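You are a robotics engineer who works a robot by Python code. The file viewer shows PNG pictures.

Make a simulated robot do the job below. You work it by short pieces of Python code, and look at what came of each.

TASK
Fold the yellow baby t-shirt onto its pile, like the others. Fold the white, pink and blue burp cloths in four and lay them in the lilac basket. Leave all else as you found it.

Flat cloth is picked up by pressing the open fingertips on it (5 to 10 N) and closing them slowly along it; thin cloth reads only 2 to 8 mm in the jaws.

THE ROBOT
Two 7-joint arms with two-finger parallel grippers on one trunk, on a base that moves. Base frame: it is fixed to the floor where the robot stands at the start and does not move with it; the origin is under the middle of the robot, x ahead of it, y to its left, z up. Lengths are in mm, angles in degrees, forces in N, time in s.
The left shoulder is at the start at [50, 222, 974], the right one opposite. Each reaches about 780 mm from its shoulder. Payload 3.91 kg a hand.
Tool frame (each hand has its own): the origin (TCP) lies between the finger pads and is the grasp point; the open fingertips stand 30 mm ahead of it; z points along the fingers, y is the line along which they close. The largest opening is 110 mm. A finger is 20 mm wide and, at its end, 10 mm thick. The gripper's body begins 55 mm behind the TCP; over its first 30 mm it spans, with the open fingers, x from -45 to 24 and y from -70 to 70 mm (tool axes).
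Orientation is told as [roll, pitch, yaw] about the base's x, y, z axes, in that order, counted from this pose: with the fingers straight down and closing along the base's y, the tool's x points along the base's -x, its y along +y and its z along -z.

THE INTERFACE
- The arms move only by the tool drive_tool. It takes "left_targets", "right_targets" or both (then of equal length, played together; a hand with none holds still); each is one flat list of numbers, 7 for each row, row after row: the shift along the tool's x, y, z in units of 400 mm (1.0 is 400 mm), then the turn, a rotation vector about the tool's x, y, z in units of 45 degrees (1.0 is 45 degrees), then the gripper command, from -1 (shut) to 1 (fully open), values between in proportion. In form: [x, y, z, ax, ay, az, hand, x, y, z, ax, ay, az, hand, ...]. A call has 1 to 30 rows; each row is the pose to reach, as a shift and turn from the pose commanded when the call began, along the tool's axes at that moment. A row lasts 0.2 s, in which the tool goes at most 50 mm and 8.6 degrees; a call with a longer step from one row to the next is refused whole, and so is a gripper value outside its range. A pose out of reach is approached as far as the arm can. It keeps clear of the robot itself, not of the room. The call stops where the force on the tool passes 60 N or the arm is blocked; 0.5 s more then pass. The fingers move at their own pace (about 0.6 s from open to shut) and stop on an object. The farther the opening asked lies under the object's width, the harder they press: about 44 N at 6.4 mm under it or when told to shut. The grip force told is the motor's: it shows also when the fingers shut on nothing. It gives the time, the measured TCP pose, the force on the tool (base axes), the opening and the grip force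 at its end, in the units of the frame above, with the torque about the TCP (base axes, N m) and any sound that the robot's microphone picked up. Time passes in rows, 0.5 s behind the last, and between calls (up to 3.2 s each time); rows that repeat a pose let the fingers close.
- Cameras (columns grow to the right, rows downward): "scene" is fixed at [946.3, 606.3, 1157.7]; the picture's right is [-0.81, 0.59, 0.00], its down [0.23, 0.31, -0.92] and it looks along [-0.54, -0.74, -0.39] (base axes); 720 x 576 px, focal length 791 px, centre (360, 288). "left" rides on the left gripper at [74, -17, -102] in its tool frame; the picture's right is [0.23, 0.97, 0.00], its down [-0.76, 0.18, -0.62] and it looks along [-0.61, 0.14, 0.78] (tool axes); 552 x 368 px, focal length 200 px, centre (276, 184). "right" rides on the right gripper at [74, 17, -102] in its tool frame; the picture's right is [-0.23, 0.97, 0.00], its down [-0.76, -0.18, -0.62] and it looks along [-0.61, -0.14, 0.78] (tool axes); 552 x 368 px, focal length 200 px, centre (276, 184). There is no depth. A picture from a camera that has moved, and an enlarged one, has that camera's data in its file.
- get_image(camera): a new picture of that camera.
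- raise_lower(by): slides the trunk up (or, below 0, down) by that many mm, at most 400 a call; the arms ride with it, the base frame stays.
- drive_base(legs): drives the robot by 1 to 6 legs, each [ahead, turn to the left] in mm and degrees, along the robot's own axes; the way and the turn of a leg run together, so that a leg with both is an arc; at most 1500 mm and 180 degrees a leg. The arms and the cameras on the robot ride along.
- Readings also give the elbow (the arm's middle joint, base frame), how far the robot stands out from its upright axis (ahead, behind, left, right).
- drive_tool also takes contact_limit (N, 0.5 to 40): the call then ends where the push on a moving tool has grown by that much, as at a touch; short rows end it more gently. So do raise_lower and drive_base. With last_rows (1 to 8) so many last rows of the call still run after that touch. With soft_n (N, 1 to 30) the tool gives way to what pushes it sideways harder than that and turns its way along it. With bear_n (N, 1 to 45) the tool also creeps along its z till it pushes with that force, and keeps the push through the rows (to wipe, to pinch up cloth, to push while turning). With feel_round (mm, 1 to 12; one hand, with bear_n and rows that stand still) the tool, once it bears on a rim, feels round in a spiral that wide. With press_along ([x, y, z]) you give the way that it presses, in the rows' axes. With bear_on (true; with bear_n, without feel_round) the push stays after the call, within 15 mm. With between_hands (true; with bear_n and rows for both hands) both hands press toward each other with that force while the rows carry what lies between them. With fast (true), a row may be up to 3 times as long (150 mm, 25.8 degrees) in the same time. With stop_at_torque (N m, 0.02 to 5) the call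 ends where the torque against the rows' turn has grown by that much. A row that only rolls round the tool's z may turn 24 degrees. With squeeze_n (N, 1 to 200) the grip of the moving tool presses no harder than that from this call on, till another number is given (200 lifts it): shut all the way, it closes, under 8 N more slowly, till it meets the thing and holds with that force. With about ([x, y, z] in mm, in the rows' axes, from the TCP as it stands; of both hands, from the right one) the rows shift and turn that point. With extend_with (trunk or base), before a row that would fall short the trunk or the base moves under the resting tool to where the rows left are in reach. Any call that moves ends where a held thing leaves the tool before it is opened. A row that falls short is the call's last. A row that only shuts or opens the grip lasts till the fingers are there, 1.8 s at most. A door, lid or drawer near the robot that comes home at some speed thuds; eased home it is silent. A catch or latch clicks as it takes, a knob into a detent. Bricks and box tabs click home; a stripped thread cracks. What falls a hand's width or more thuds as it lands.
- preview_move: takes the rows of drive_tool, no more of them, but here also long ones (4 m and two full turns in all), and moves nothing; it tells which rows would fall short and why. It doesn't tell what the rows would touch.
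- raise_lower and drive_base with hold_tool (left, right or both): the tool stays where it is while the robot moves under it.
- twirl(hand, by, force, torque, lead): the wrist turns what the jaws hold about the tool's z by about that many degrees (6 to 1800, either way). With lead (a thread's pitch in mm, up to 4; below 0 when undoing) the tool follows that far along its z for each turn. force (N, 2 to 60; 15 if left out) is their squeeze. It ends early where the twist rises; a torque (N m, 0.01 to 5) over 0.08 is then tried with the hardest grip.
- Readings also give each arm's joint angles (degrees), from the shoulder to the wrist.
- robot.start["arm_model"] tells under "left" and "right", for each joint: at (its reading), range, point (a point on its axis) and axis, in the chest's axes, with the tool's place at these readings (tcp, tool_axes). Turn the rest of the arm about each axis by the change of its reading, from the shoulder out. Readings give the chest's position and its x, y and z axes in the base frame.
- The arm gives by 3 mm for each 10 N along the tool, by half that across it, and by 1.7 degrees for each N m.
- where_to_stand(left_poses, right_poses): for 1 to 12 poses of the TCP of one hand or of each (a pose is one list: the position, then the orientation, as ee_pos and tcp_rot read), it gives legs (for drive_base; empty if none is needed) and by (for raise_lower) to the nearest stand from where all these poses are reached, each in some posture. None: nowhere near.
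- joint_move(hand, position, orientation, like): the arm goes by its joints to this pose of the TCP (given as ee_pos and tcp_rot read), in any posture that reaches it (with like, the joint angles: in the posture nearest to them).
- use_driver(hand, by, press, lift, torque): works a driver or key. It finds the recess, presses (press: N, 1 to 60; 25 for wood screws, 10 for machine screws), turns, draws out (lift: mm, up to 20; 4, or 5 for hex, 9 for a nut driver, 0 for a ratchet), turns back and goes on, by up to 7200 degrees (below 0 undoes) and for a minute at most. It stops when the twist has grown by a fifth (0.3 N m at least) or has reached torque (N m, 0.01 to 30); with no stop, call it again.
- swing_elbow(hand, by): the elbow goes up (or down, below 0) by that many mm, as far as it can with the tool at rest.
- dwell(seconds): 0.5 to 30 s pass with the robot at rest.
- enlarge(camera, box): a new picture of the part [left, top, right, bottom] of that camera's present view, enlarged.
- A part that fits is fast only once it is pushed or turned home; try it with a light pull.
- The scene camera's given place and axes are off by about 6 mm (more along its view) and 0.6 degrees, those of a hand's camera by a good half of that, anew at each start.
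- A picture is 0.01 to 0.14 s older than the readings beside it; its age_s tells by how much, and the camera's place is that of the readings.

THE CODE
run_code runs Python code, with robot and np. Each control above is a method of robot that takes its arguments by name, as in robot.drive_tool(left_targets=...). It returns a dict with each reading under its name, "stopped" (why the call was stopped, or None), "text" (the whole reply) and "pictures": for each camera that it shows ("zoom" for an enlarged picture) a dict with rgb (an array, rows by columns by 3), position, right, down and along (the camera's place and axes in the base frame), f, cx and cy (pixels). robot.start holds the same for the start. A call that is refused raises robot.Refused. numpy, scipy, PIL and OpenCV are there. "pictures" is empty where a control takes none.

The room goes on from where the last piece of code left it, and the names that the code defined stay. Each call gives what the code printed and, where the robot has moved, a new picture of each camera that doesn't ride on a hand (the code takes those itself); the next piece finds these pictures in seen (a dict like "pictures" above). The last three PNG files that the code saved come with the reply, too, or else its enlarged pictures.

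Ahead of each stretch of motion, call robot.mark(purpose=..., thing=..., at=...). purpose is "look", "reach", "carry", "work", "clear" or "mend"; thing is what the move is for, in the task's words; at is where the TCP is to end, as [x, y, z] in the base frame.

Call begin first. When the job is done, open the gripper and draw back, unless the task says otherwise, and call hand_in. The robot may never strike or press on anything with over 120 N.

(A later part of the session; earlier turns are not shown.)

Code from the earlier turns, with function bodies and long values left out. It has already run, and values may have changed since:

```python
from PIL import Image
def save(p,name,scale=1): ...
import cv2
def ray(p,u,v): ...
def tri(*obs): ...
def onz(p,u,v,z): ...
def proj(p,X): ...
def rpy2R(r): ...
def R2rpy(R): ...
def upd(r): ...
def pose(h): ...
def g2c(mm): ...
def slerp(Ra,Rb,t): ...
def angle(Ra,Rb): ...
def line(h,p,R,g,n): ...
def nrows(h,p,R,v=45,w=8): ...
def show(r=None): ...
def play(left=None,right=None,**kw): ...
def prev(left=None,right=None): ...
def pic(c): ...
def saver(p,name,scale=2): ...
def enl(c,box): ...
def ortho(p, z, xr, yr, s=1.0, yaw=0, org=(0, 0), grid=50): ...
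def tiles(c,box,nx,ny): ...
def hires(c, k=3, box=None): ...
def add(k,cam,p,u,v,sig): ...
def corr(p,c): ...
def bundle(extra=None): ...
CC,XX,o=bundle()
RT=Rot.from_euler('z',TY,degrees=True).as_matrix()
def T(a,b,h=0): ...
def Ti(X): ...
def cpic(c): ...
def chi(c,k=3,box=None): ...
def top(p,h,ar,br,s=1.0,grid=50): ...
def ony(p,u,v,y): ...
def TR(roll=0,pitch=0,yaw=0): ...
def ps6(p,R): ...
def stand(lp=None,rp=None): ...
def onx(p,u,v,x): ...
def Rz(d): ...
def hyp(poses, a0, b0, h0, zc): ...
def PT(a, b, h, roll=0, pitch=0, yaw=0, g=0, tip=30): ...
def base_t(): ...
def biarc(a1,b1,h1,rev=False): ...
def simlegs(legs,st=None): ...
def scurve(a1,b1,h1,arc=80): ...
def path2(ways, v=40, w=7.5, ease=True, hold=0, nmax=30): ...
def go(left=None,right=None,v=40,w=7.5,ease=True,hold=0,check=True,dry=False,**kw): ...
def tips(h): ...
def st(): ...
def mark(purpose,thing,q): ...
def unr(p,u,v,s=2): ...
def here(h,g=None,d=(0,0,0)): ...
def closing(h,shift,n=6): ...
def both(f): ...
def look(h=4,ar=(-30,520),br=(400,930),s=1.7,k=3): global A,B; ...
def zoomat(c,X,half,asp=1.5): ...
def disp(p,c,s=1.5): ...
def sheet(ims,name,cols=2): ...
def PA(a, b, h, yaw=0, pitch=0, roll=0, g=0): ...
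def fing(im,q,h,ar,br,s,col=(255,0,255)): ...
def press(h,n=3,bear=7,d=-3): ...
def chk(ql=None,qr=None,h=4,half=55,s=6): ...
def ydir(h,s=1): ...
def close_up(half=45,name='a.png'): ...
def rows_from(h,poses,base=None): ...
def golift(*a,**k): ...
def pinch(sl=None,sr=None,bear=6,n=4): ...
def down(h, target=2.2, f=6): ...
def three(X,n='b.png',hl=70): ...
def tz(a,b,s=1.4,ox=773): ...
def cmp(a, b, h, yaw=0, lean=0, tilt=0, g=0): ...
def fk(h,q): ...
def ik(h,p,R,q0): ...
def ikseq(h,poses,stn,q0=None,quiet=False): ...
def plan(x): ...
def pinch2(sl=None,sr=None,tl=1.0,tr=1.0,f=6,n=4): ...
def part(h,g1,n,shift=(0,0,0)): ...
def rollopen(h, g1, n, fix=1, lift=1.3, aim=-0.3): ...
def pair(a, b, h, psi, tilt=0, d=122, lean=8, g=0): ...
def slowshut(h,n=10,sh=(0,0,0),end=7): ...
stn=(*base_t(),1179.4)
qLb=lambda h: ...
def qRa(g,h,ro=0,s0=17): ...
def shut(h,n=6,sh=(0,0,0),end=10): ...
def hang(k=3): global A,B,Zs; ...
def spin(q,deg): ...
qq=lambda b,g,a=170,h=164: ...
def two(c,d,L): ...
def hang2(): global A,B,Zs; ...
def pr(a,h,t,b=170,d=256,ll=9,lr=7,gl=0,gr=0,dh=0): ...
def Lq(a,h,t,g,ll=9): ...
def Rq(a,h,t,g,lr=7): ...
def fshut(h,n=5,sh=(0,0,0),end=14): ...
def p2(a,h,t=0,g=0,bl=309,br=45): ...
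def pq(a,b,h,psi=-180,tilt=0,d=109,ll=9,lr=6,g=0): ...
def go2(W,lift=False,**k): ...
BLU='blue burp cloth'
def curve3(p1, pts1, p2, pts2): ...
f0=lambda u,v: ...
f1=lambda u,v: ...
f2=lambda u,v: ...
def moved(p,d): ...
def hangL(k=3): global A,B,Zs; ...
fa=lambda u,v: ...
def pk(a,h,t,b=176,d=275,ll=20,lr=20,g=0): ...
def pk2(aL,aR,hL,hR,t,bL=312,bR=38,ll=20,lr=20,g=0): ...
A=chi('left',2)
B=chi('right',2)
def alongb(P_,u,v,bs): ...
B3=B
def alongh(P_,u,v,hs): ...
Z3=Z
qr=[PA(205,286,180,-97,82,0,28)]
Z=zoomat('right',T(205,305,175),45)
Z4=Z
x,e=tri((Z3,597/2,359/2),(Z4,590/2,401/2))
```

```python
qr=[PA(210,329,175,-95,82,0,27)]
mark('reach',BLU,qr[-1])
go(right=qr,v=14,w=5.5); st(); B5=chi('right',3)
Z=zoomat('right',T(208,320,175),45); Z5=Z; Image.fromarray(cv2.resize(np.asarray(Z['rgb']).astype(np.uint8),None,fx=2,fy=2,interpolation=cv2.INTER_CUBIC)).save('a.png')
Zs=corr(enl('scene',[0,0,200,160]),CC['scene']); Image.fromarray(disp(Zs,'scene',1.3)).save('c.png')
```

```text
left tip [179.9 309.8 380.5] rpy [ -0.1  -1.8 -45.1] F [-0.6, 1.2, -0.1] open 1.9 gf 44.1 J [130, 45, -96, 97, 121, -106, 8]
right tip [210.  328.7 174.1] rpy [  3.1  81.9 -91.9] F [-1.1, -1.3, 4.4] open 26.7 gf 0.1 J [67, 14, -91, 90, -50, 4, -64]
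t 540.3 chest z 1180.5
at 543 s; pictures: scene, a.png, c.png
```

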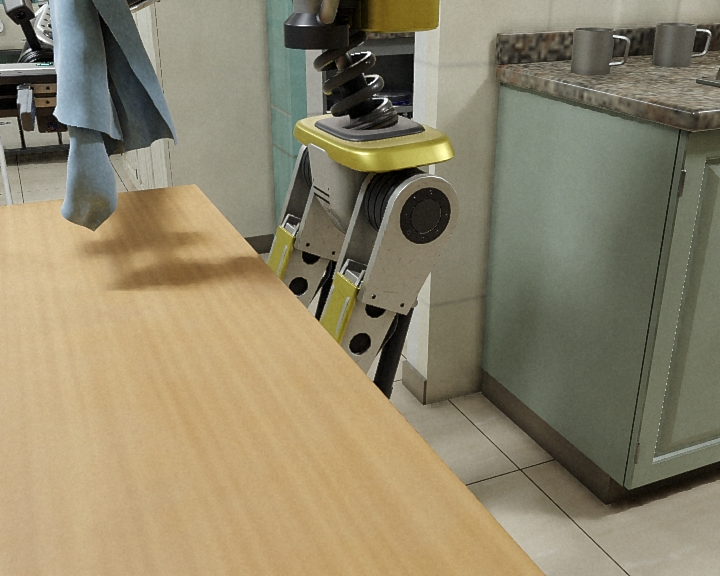

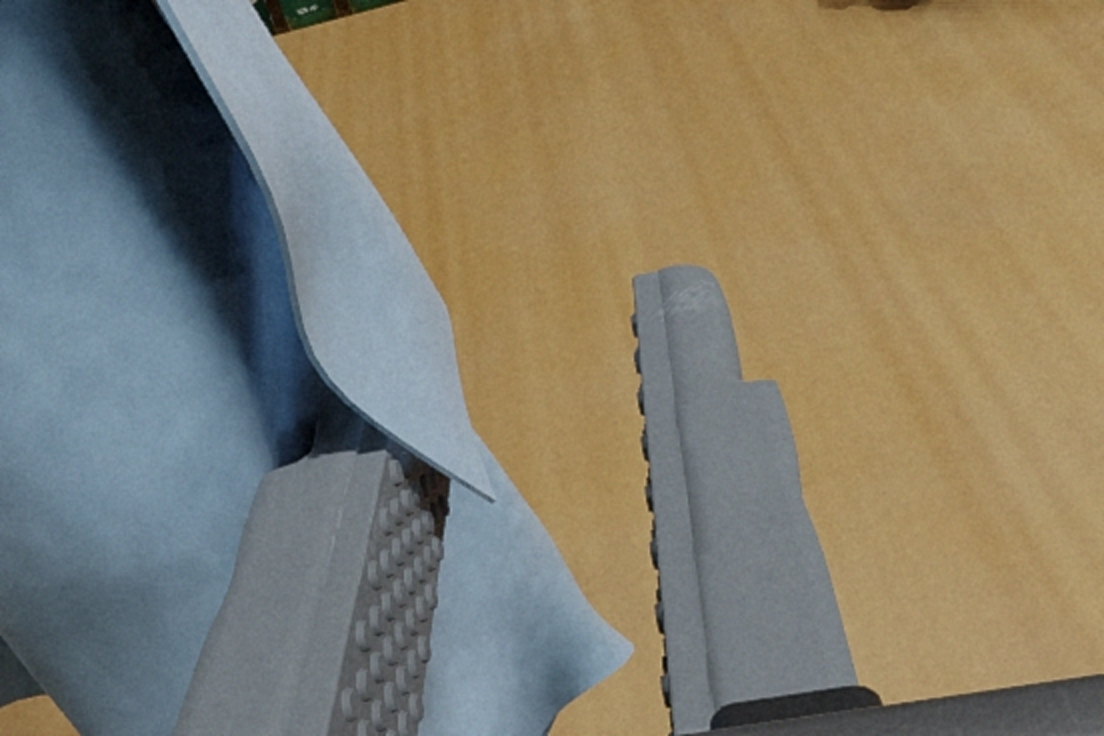

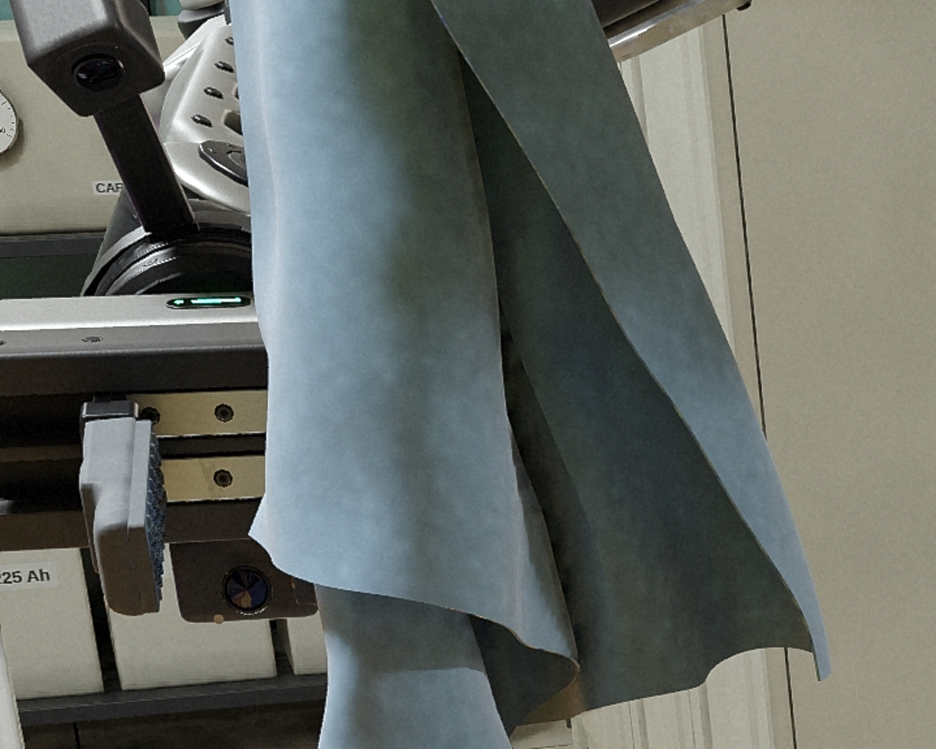

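```python
x,e=tri((Z5,494/2,500/2),(Zs,249/1.3,533/1.3)); print(Ti(x),e)
p,R=pose('right'); print('tool',(R.T@(x-p)).round(1))
x,e=tri((Z5,634/2,275/2),(Zs,152/1.3,497/1.3)); print('finger',Ti(x),e,(R.T@(x-p)).round(1))
print(alongh(Z5,494/2,500/2,(168,171,174,177)))
for u,v in((400,440),(325,380),(295,290),(265,190),(445,300),(470,425)): print((u,v),[q.tolist() for q in alongb(Z5,u/2,v/2,(315,325,340,360))])
```

```text
[202.4 299.2 177. ] [2.0, 2.0]
tool [-1.3 -5.  -0.2]
finger [222.5 317.7 189.1] [1.0, 1.0] [13.4 13.5 18.1]
[array([198.7, 308.8, 168. ]), array([199.3, 305.7, 171. ]), array([199.8, 302.7, 174. ]), array([200.4, 299.6, 177. ])]
(400, 440) [[189.0, 315.0, 176.0], [187.0, 325.0, 167.0], [183.0, 340.0, 155.0], [178.0, 360.0, 138.0]]
(325, 380) [[184.0, 315.0, 187.0], [181.0, 325.0, 180.0], [176.0, 340.0, 169.0], [170.0, 360.0, 154.0]]
(295, 290) [[185.0, 315.0, 200.0], [182.0, 325.0, 194.0], [178.0, 340.0, 184.0], [172.0, 360.0, 172.0]]
(265, 190) [[187.0, 315.0, 212.0], [184.0, 325.0, 207.0], [180.0, 340.0, 199.0], [174.0, 360.0, 189.0]]
(445, 300) [[200.0, 315.0, 194.0], [199.0, 325.0, 187.0], [196.0, 340.0, 177.0], [193.0, 360.0, 163.0]]
(470, 425) [[198.0, 315.0, 175.0], [196.0, 325.0, 167.0], [194.0, 340.0, 154.0], [190.0, 360.0, 137.0]]
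at 543 s; pictures: none, as the robot has not moved
```

```python
q=PA(205,329,177,-95,82,0,0)
mark('work',BLU,q)
play(right=[q,q,q]); st()
Z=zoomat('right',T(206,320,175),45); Z5=Z; Image.fromarray(cv2.resize(np.asarray(Z['rgb']).astype(np.uint8),None,fx=2,fy=2,interpolation=cv2.INTER_CUBIC)).save('a.png')
Zs=corr(enl('scene',[0,0,200,160]),CC['scene']); Image.fromarray(disp(Zs,'scene',1.3)).save('c.png')
```

```text
left tip [180.  309.9 380.4] rpy [ -0.1  -1.8 -45.1] F [-0.6, 1.2, -0.1] open 1.9 gf 43.8 J [130, 45, -96, 97, 121, -106, 8]
right tip [204.5 328.4 177.3] rpy [ -0.9  82.  -96. ] F [-0.7, 0.1, 5.2] open 1.6 gf 43.9 J [68, 14, -92, 92, -50, 3, -63]
t 543.4 chest z 1180.5
at 544 s; pictures: scene, a.png, c.png
```

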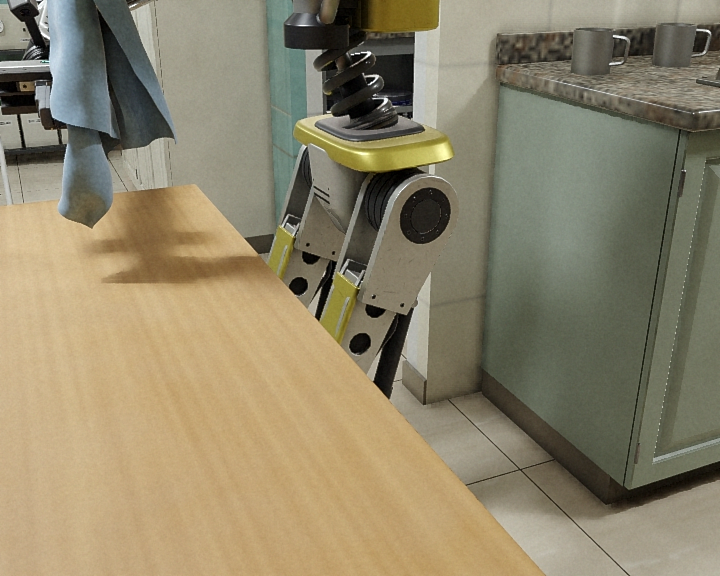

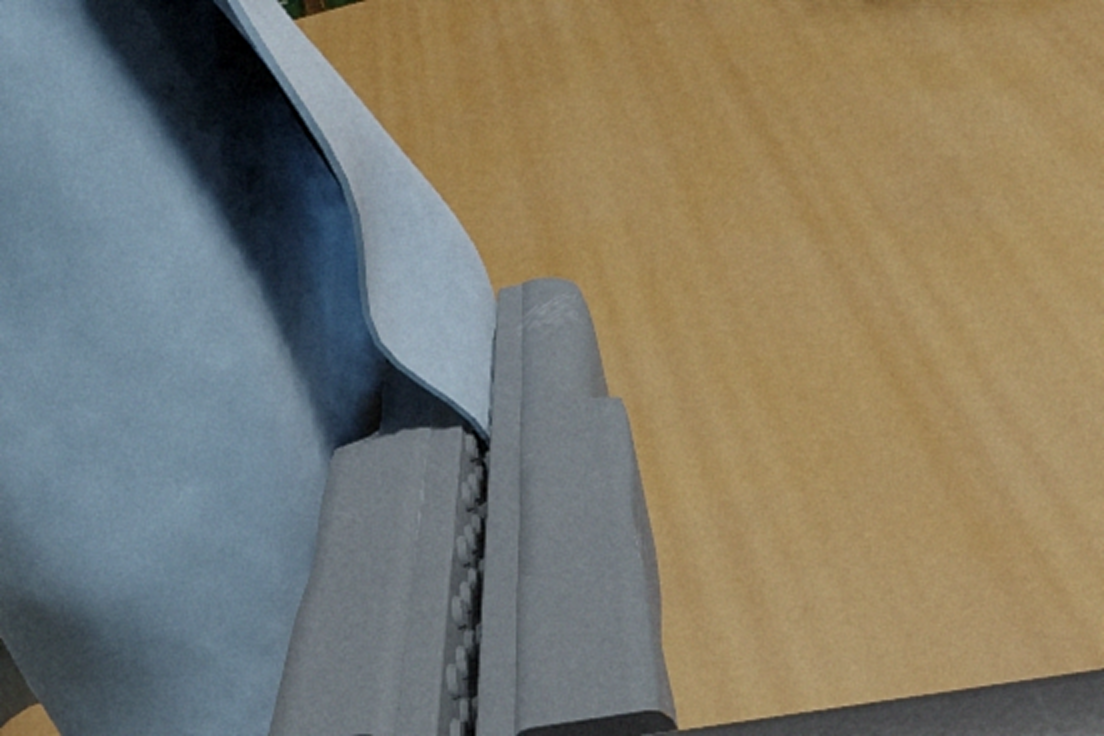

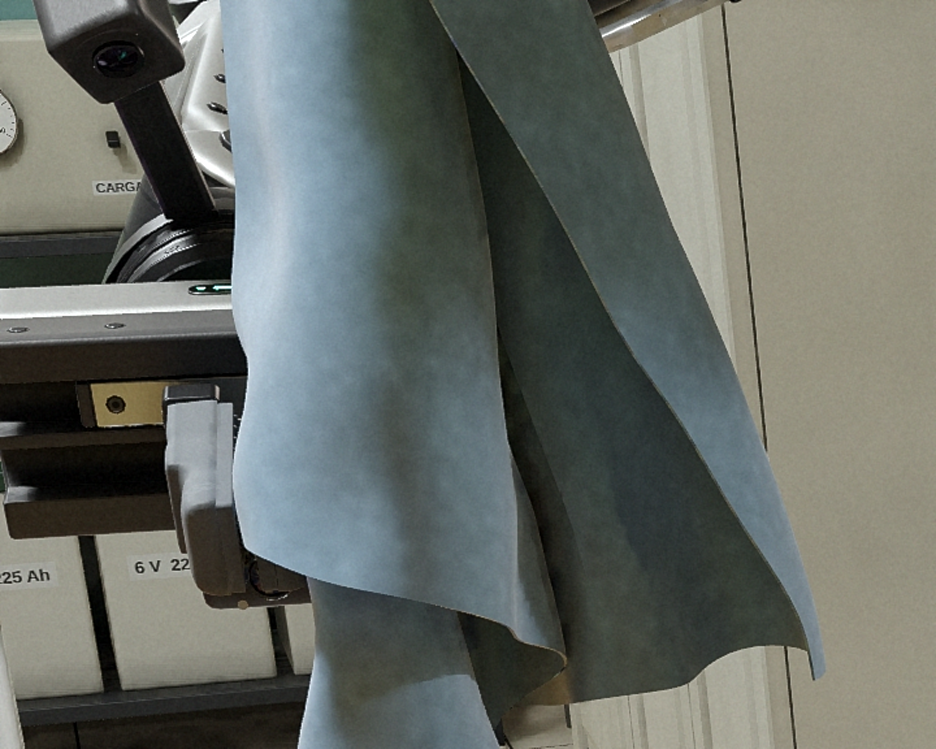

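```python
WR=[PA(203,270,225,-92,62),PA(200,195,320,-90,25),PA(200,160,400,-90,-8),PA(200,150,435,-90,-15)]
WL=[PA(190,345,375,-62,-12),PA(198,372,345,-82,-35),PA(200,325,300,-90,-58),PA(200,285,290,-90,-72)]
WL2=[PA(200,300,275,-90,-76,0,40),PA(200,350,225,-90,-82,0,40),PA(200,400,185,-90,-86,0,40)]
ikseq('right',WR,stn); ikseq('left',WL+WL2,stn)
go(left=WL,right=WR,dry=True,v=36,w=7.5)
for l,r_ in zip(WL,WR): print(np.linalg.norm(l[0]+25*l[1][:,2]-r_[0]-20*r_[1][:,2]).round())
print(np.linalg.norm(tips('left')-tips('right')))
```

```text
right 0 [203. 270. 225.] [ 105   18 -113  102  -45   10  -37] 
  right 1 [200. 195. 320.] [ 128   13 -107   89  -44   61  -21] 
  right 2 [200. 160. 400.] [ 137   -9 -111   55  -41  104  -29] 
  right 3 [200. 150. 435.] [ 143  -18 -125   42  -31  113  -40] 
  left 0 [190. 345. 375.] [ 132   55 -101   98  122  -99  -18] 
  left 1 [198. 372. 345.] [118  69 -94  94 131 -90 -52] 
  left 2 [200. 325. 300.] [ 90  72 -79  96 145 -78 -69] 
  left 3 [200. 285. 290.] [ 61  68 -53  99 148 -71 -72] 
  left 4 [200. 300. 275.] [ 41  62 -30  96 142 -78 -71] 
  left 5 [200. 350. 225.] [ 27  55 -15  85 139 -90 -79] 
  left 6 [200. 400. 185.] [  26   52  -14   70  139 -101  -88] 
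PREVIEW (17 rows): every row is in reach
173.0
185.0
199.0
206.0
205.40718098450208
at 545 s; pictures: scene
```

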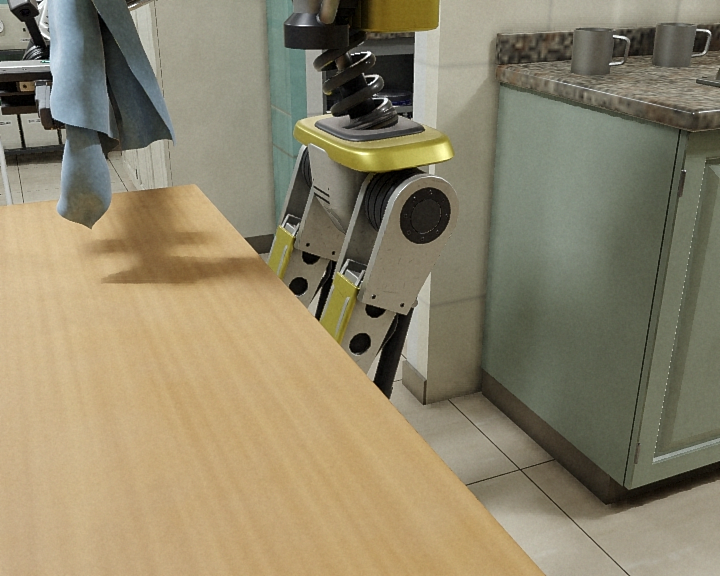

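```python
WL=[PA(190,345,375,-62,-12),PA(198,370,345,-82,-35),PA(200,313,308,-90,-58),PA(200,266,303,-90,-72)]
for l,r_ in zip(WL,WR): print(np.linalg.norm(l[0]+25*l[1][:,2]-r_[0]-20*r_[1][:,2]).round())
mark('work',BLU,WR[-1])
go(left=WL,right=WR,v=34,w=7.5); st(); hang2()
```

```text
173.0
183.0
185.0
183.0
left tip [200.2 265.7 303.4] rpy [ -0.3 -71.9 -89.7] F [-1.0, 1.5, 0.0] open 1.9 gf 44.0 J [89, 71, -88, 102, 159, -64, -78]
right tip [201.7 150.7 435.5] rpy [ -0.  -14.9 -89.9] F [0.6, -0.3, -3.0] open 1.6 gf 43.9 J [142, -18, -124, 42, -32, 113, -39]
t 549.4 chest z 1182.1
at 551 s; pictures: scene, b.png, a.png, c.png
```

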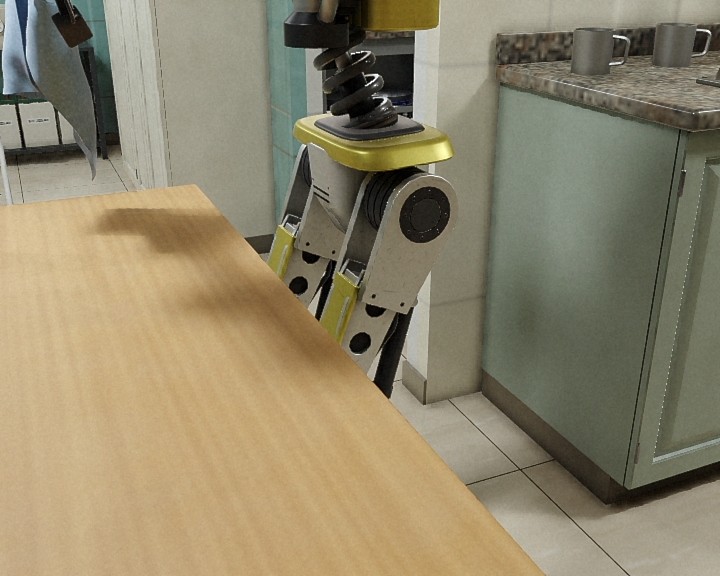

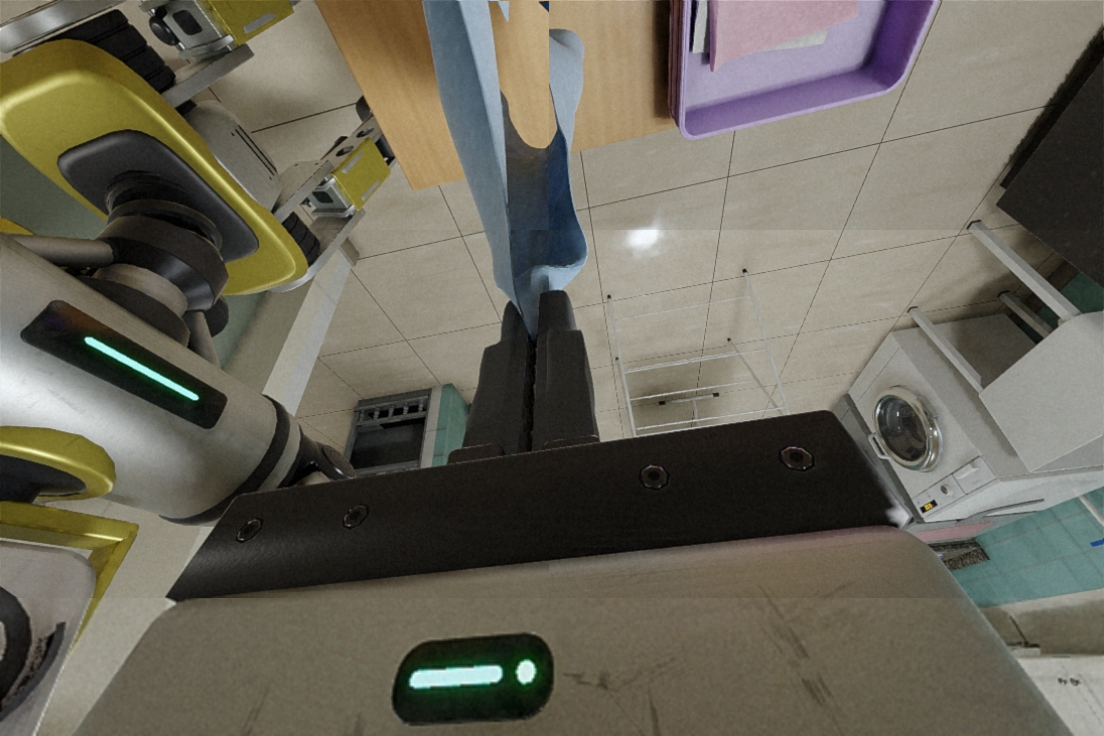

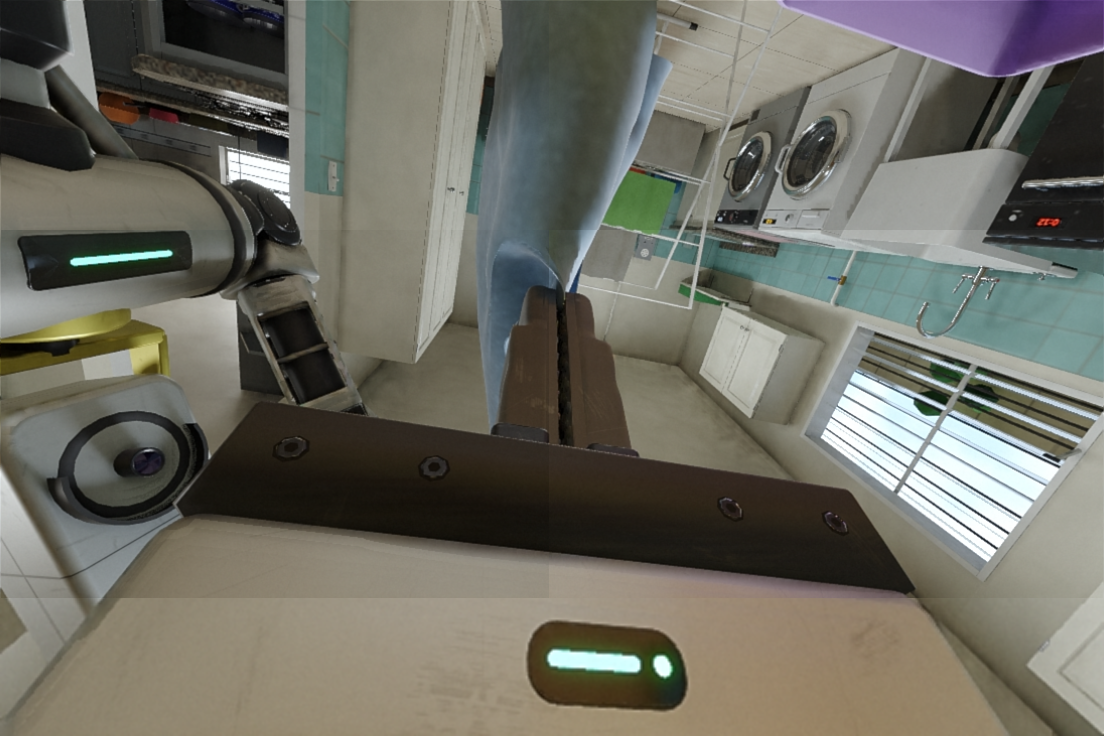

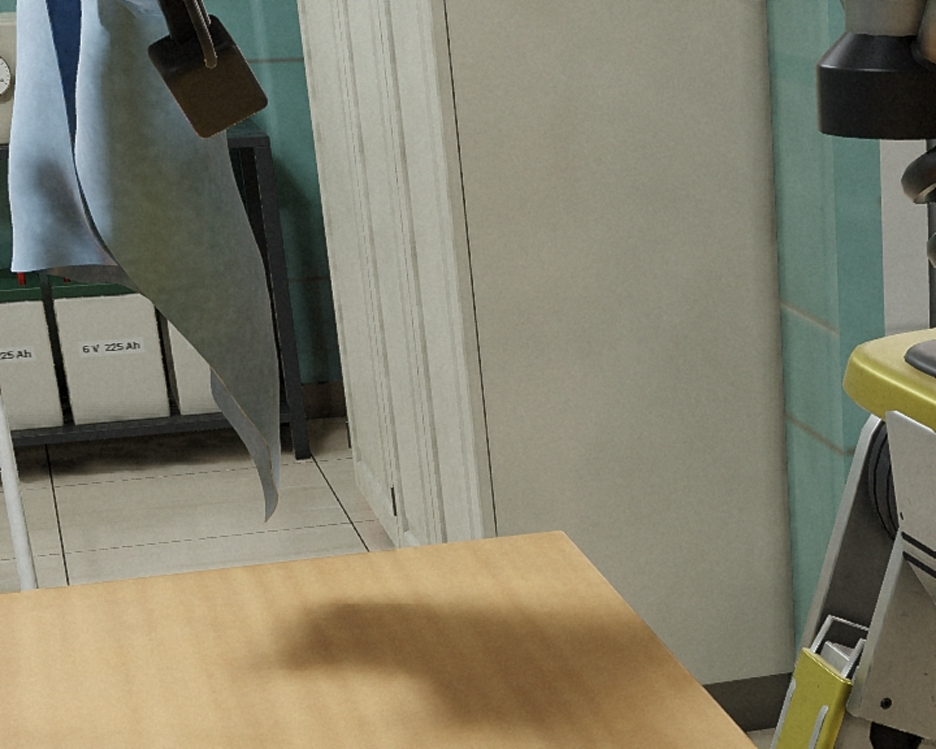

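```python
WL2=[PA(200,262,296,-90,-73,0,36),PA(200,300,268,-90,-77,0,40),PA(200,350,222,-90,-82,0,40),PA(200,385,190,-90,-86,0,40)]
mark('clear',BLU,WL2[-1])
o=path2({'left':WL2[1:]},30,6,True,0)['left']
play(left=[PA(200,264,300,-90,-72,0,20),WL2[0],WL2[0]]+[(p,R,40) for p,R,g in o[1:]]); st(); hangL(); AA1=A; Zs1=Zs
```

```text
left tip [200.6 385.3 189.5] rpy [  4.3 -86.  -94.2] F [1.0, 2.3, 0.9] open 40.0 gf 0.1 J [46, 68, -59, 74, 164, -89, -104]
right tip [201.5 150.8 435.5] rpy [ -0.1 -14.9 -89.9] F [2.0, 0.4, -1.0] open 1.6 gf 43.8 J [142, -18, -123, 41, -32, 114, -40]
t 553.3 chest z 1179.6
at 556 s; pictures: scene, a.png, b.png, c.png
```

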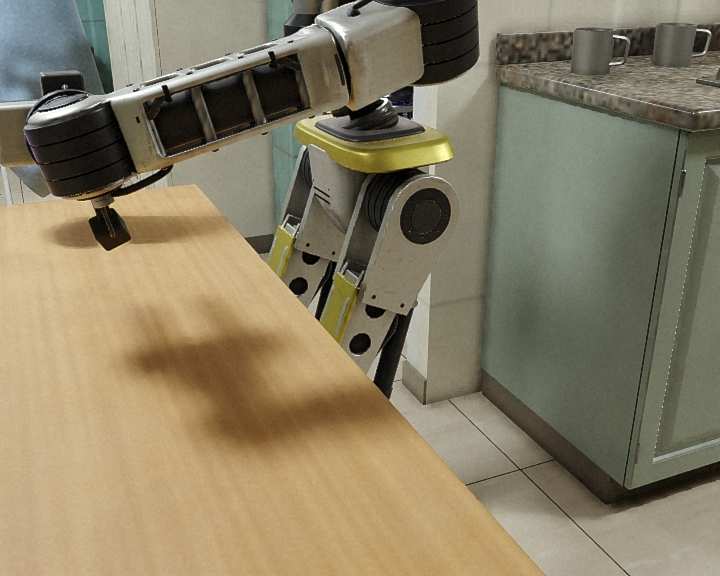

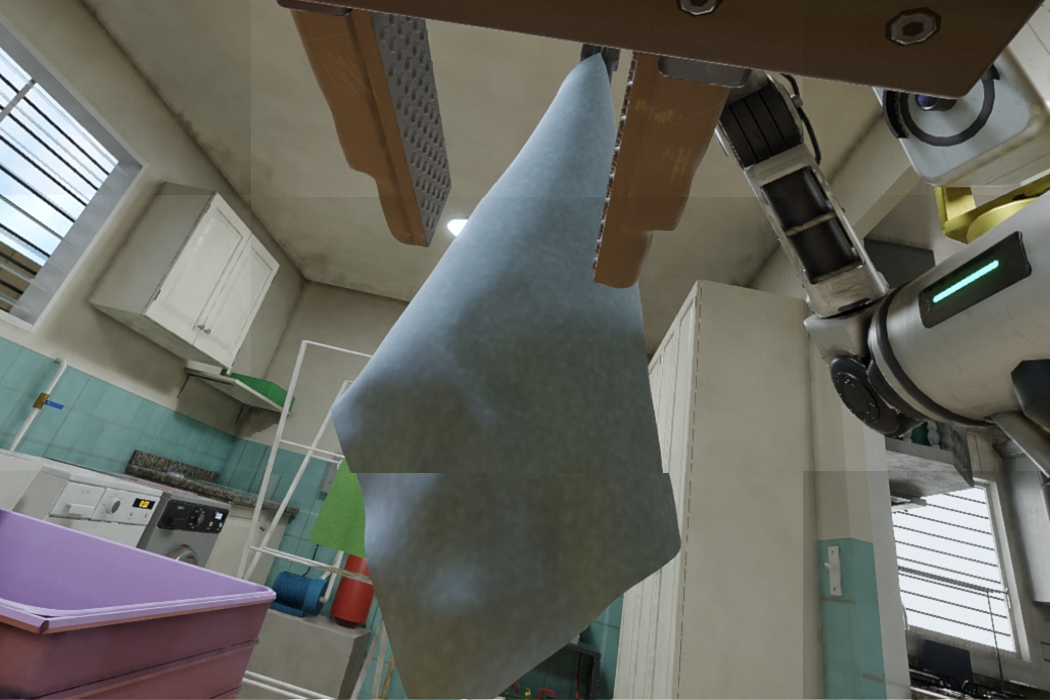

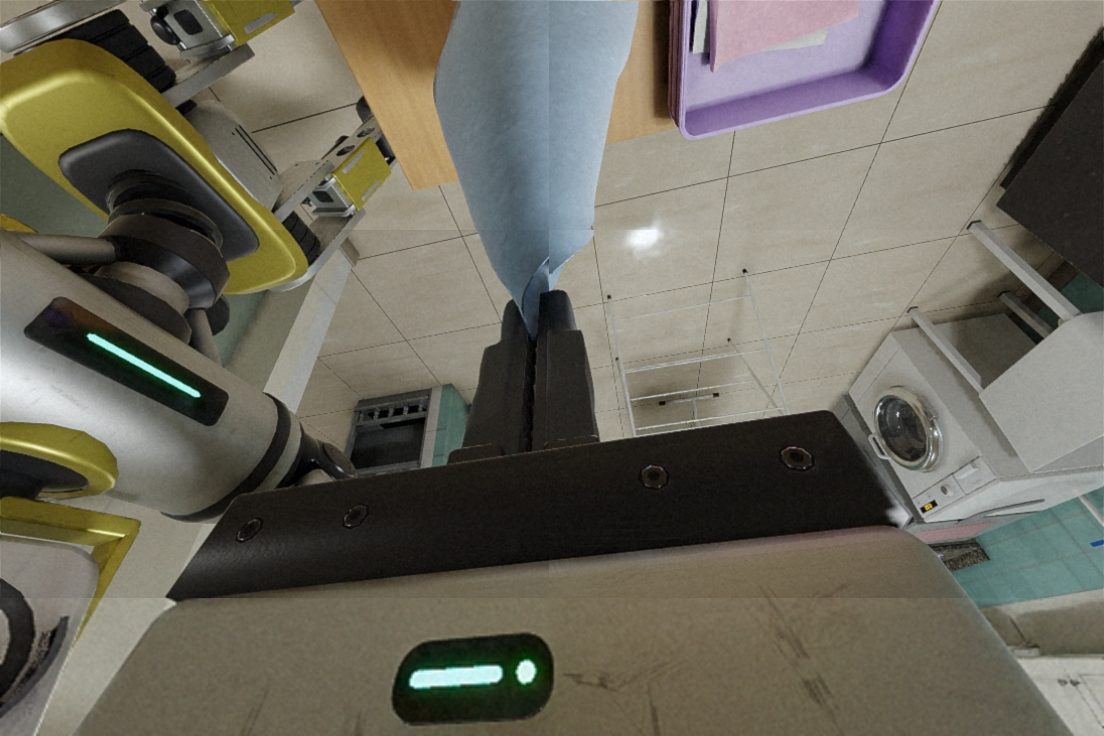

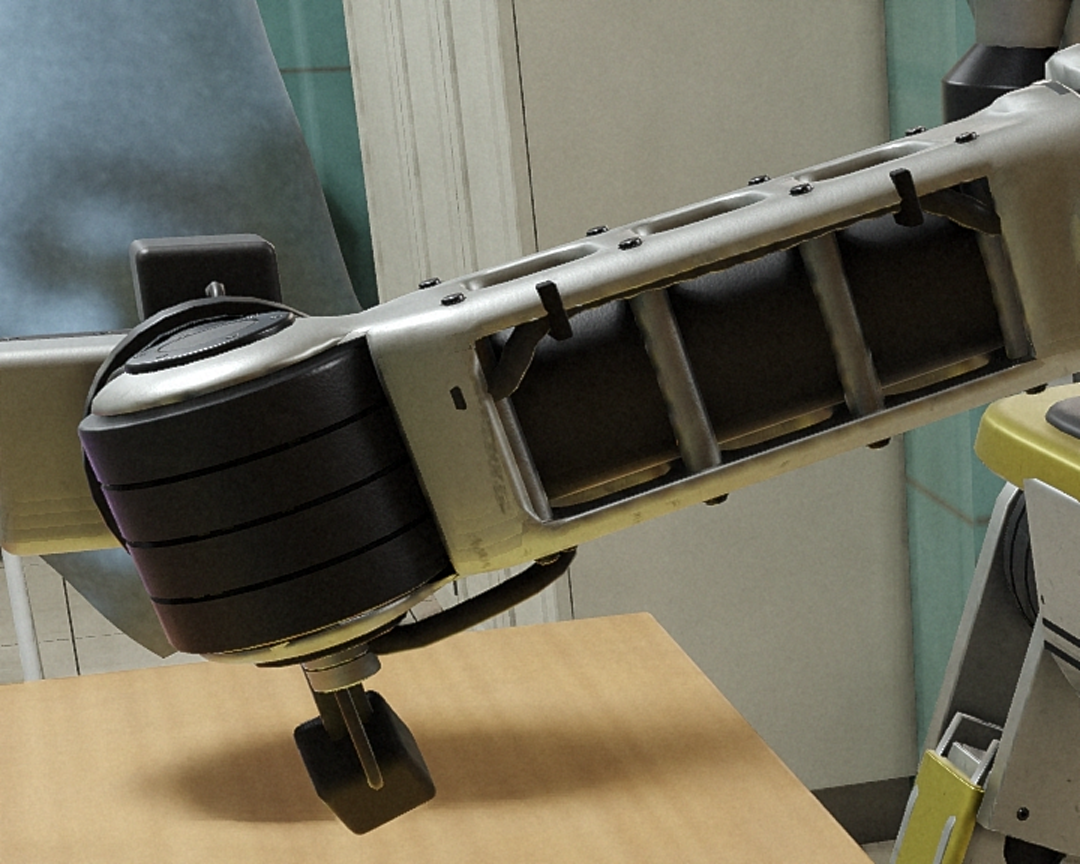

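```python
hangL(); AA1=A
Z=zoomat('right',T(200,150,200),130); Image.fromarray(cv2.resize(np.asarray(Z['rgb']).astype(np.uint8),None,fx=2,fy=2,interpolation=cv2.INTER_CUBIC)).save('b.png'); ZR=Z
print(Ti(B['position']),Ti(A['position']))
```

```text
[220.  258.3 543.3] [179.2 526.  123.7]
at 562 s; pictures: a.png, c.png, b.png
```

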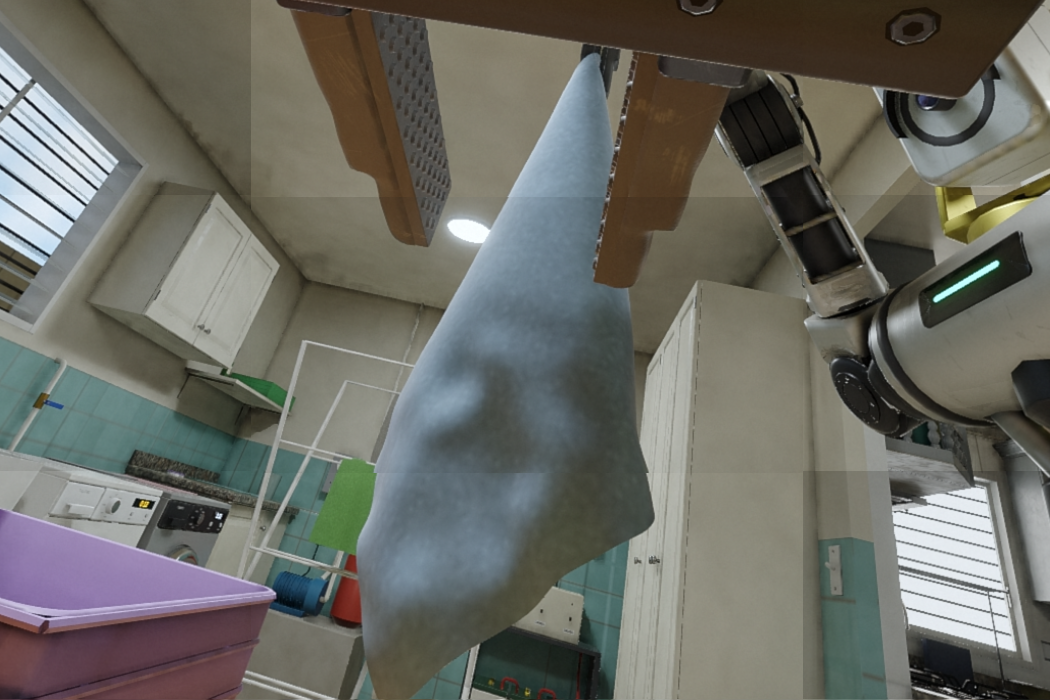

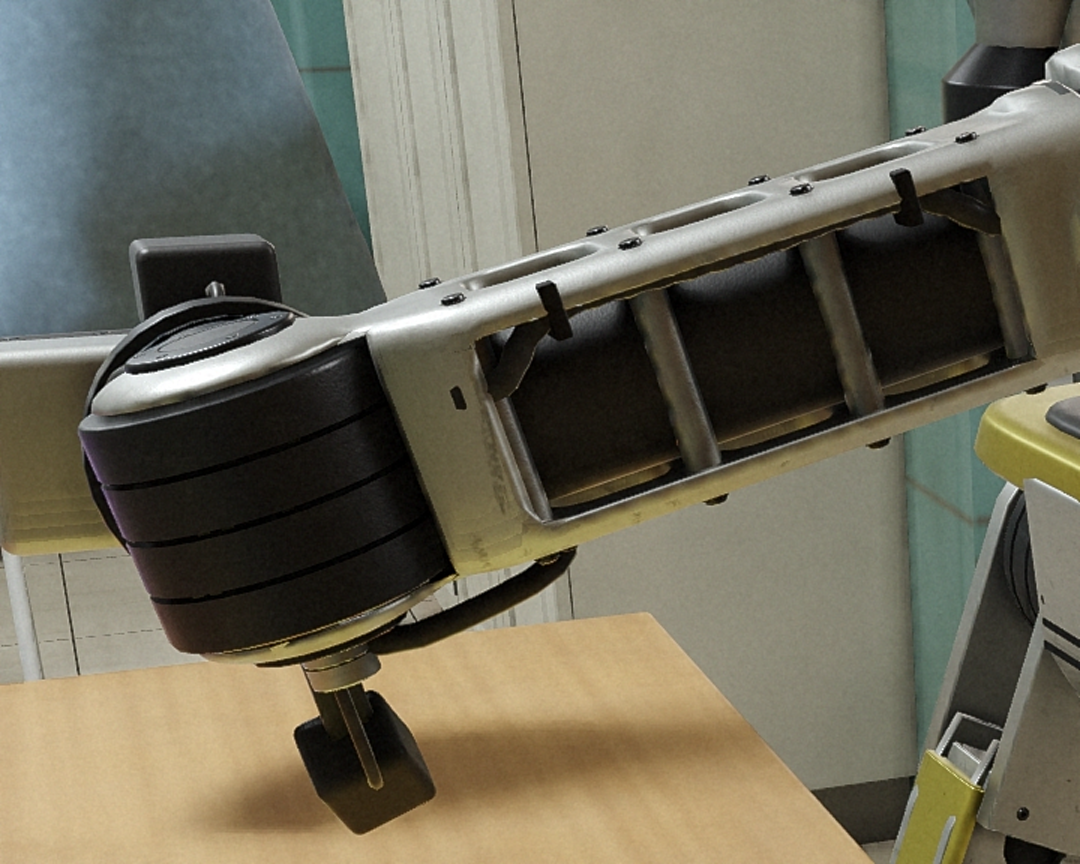

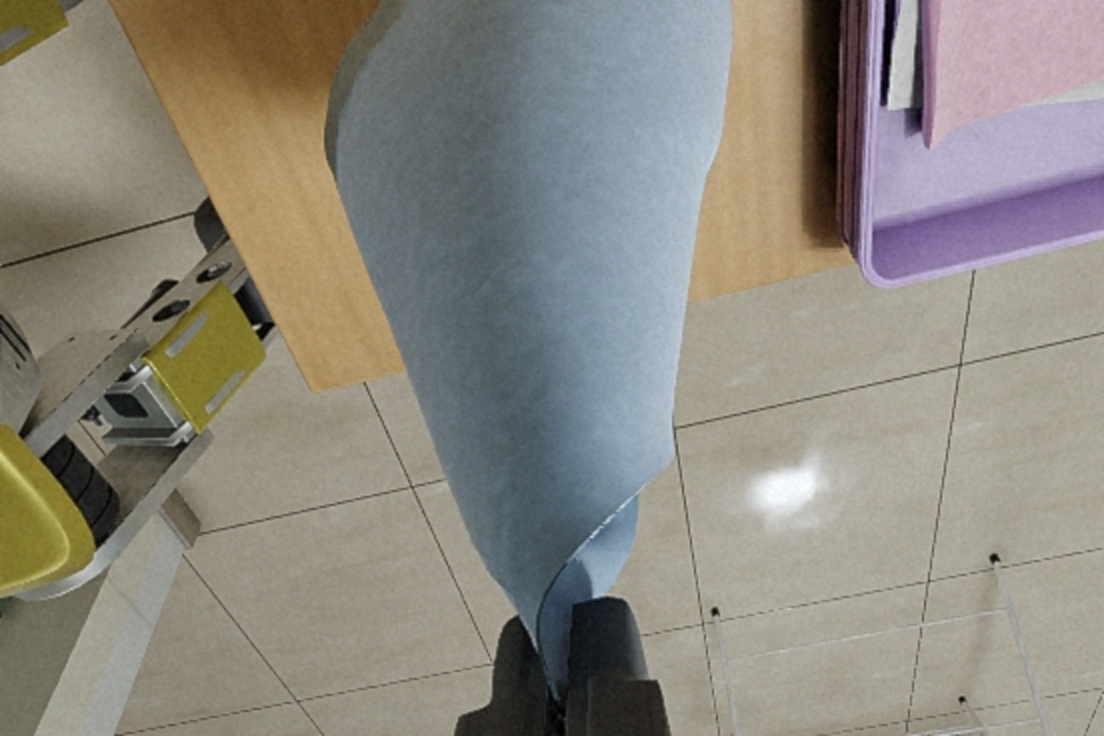

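```python
am=robot.start['arm_model']
try:
    for j in am['right']['joints']: print(j['range'])
except Exception as e: print(str(am['right'])[:1500])
def pkm(a,h,t,b=176,d=275,ll=20,lr=20,g=0): return cmp(a,b+d/2,h,-90,-ll,t,g),cmp(a,b-d/2,h,-270,-lr,t,g)
seq=[PA(200,150,435,-135,-15),PA(200,150,435,-180,-12),PA(200,150,435,-225,-10),PA(200,150,435,-270,-10),PA(210,90,380,-270,-18)]+[pkm(*x)[1] for x in[(225,325,0),(290,308,5),(305,288,8),(262,258,8),(190,195,8),(120,135,5),(50,100,-20),(125,118,-18),(185,86,-18),(238,24,-18)]]
ikseq('right',seq,stn)
```

```text
{'at': [124.95, 32.8, -95.64, 99.73, -58.75, 98.22, -112.18], 'range': [[-66.0, 170.0], [-23.0, 147.0], [-147.0, 147.0], [2.0, 144.0], [-164.0, 164.0], [-115.0, 115.0], [-172.0, 172.0]], 'point': [[50.0, -157.8, 0.0], [50.0, -222.2, 0.0], [111.5, -270.6, 43.0], [265.0, -366.7, 147.9], [314.8, -290.1, 171.4], [388.1, -110.7, 199.5], [388.1, -110.7, 144.5]], 'axis': [[0.0, -1.0, 0.0], [0.5728, 0.0, -0.8197], [0.689, -0.5417, 0.4815], [-0.5264, 0.0826, 0.8462], [0.3745, 0.9161, 0.1435], [-0.9257, 0.3784, 0.0003], [-0.0001, 0.0006, -1.0]], 'slides': [False, False, False, False, False, False, False], 'tcp': [388.1, -110.6, 9.5], 'tool_axes': [[-1.0, 0.0009, 0.0001], [0.0009, 1.0, 0.0006], [-0.0001, 0.0006, -1.0]]}
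  right 0 [200. 150. 435.] [ 144  -21 -145   39   -7  113   -4] MISS 6 3
  right 1 [200. 150. 435.] [ 138  -11 -123   41  -21  111   50] 
  right 2 [200. 150. 435.] [ 140   -1 -116   56  -26   99  100] 
  right 3 [200. 150. 435.] [ 145    3 -116   66  -27   89  147] 
  right 4 [210.  90. 380.] [ 140   22 -115   88  -35   76  147] 
  right 5 [225.  38. 325.] [ 133   34 -115   97  -44   72  145] 
  right 6 [290.  38. 308.] [ 125   31 -112   86  -52   71  140] 
  right 7 [305.  38. 288.] [ 121   32 -110   87  -58   68  141] 
  right 8 [262.  38. 258.] [ 121   37 -111  101  -63   63  149] 
  right 9 [190.  38. 195.] [ 121   41 -117  121  -75   53  165] 
  right 10 [120.  38. 135.] [ 137   25 -145  133  -71   23  170] MISS 2 2
  right 11 [ 50.  38. 100.] [ 117   34 -135  129  -57   38  159] 
  right 12 [125.  38. 118.] [ 111   37 -124  115  -54   52  152] 
  right 13 [185.  38.  86.] [  99   34 -117   98  -57   59  144] 
  right 14 [238.  38.  24.] [  86   28 -111   79  -60   63  135]
at 562 s; pictures: none, as the robot has not moved
```

```python
qr=[PA(200,155,432,-135,-10),PA(200,160,430,-180,-10),PA(200,160,430,-225,-10)]
mark('work',BLU,qr[-1])
go(right=qr,v=20,w=6); st(); hangL()
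```

```text
left tip [200.7 385.2 189.8] rpy [  4.  -85.9 -93.9] F [0.3, 1.6, -0.3] open 40.0 gf 0.1 J [46, 68, -59, 74, 164, -88, -104]
right tip [199.8 160.3 430.2] rpy [ 1.000e-01 -9.800e+00  1.353e+02] F [0.8, -0.5, 1.0] open 1.6 gf 44.5 J [144, -6, -126, 55, -15, 97, 95]
t 567.5 chest z 1179.3
at 568 s; pictures: scene, a.png, b.png, c.png
```

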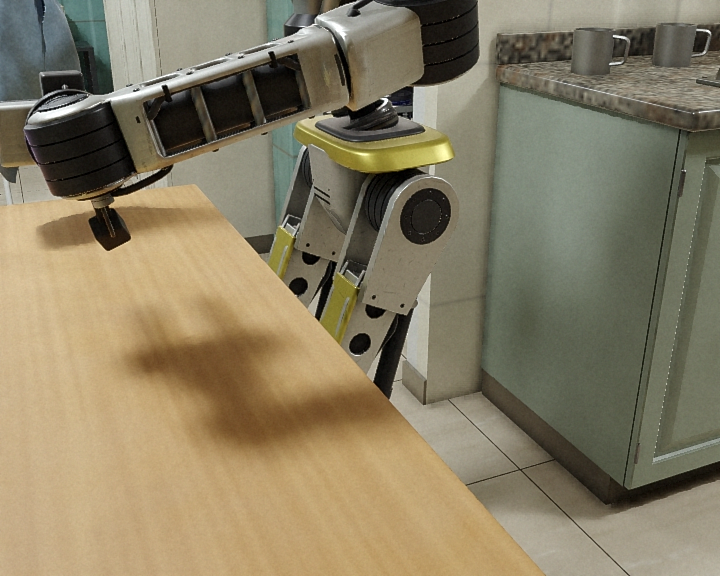

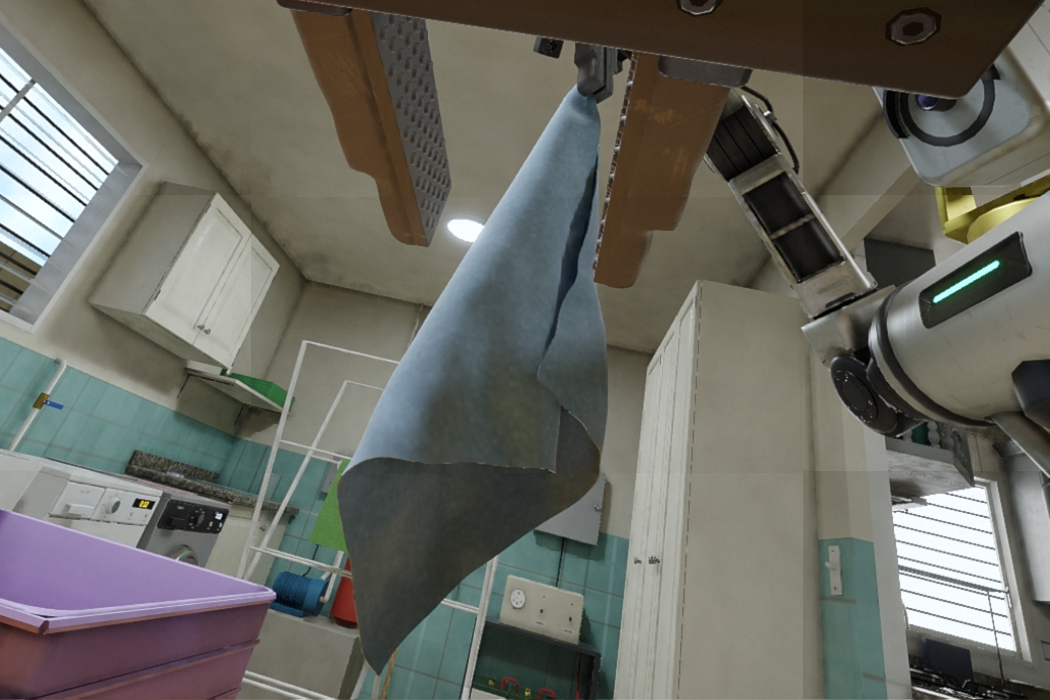

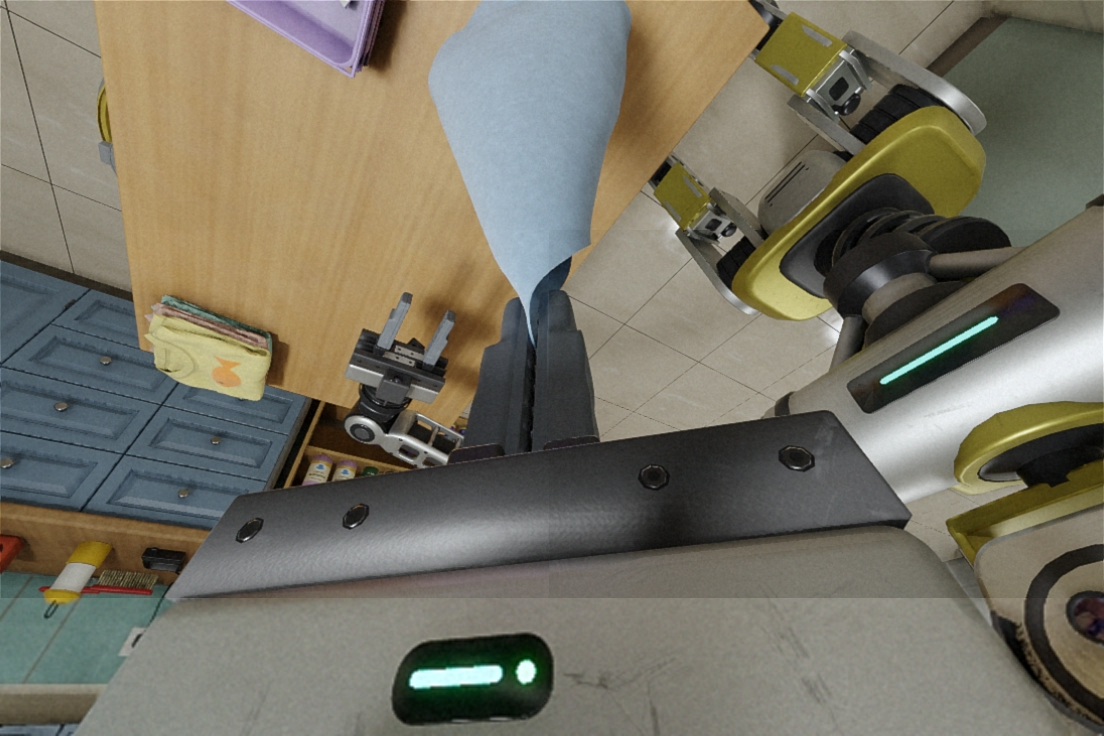

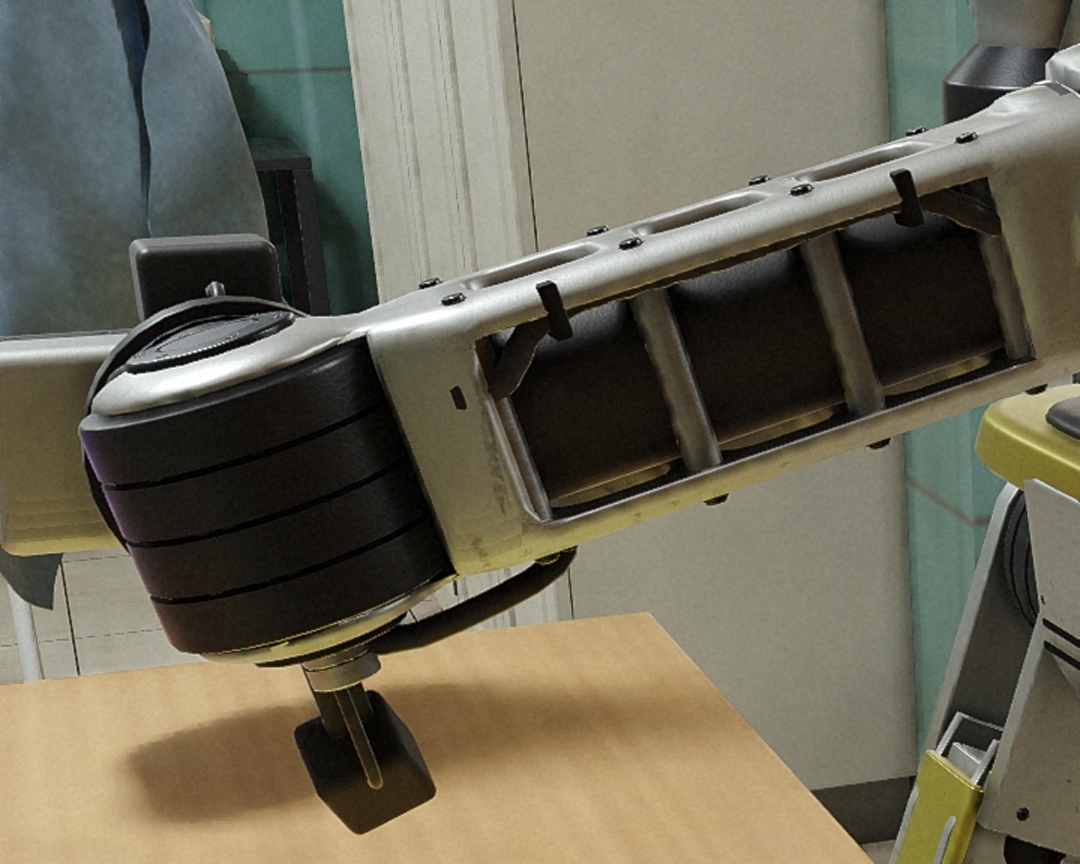

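```python
Z=zoomat('left',T(195,190,190),110); ZA=Z; Image.fromarray(disp(Z,'left',2.2)).save('a.png')
Z=zoomat('left',T(195,190,190),110); ZA2=Z; Image.fromarray(disp(Z,'left',2.2)).save('b.png')
Zs=corr(enl('scene',[0,0,150,120]),CC['scene']); Image.fromarray(disp(Zs,'scene',1.2)).save('c.png')
print(Ti(Zs['position']))
```

```text
[ 246.9 1185.1  335.6]
at 568 s; pictures: a.png, b.png, c.png
```

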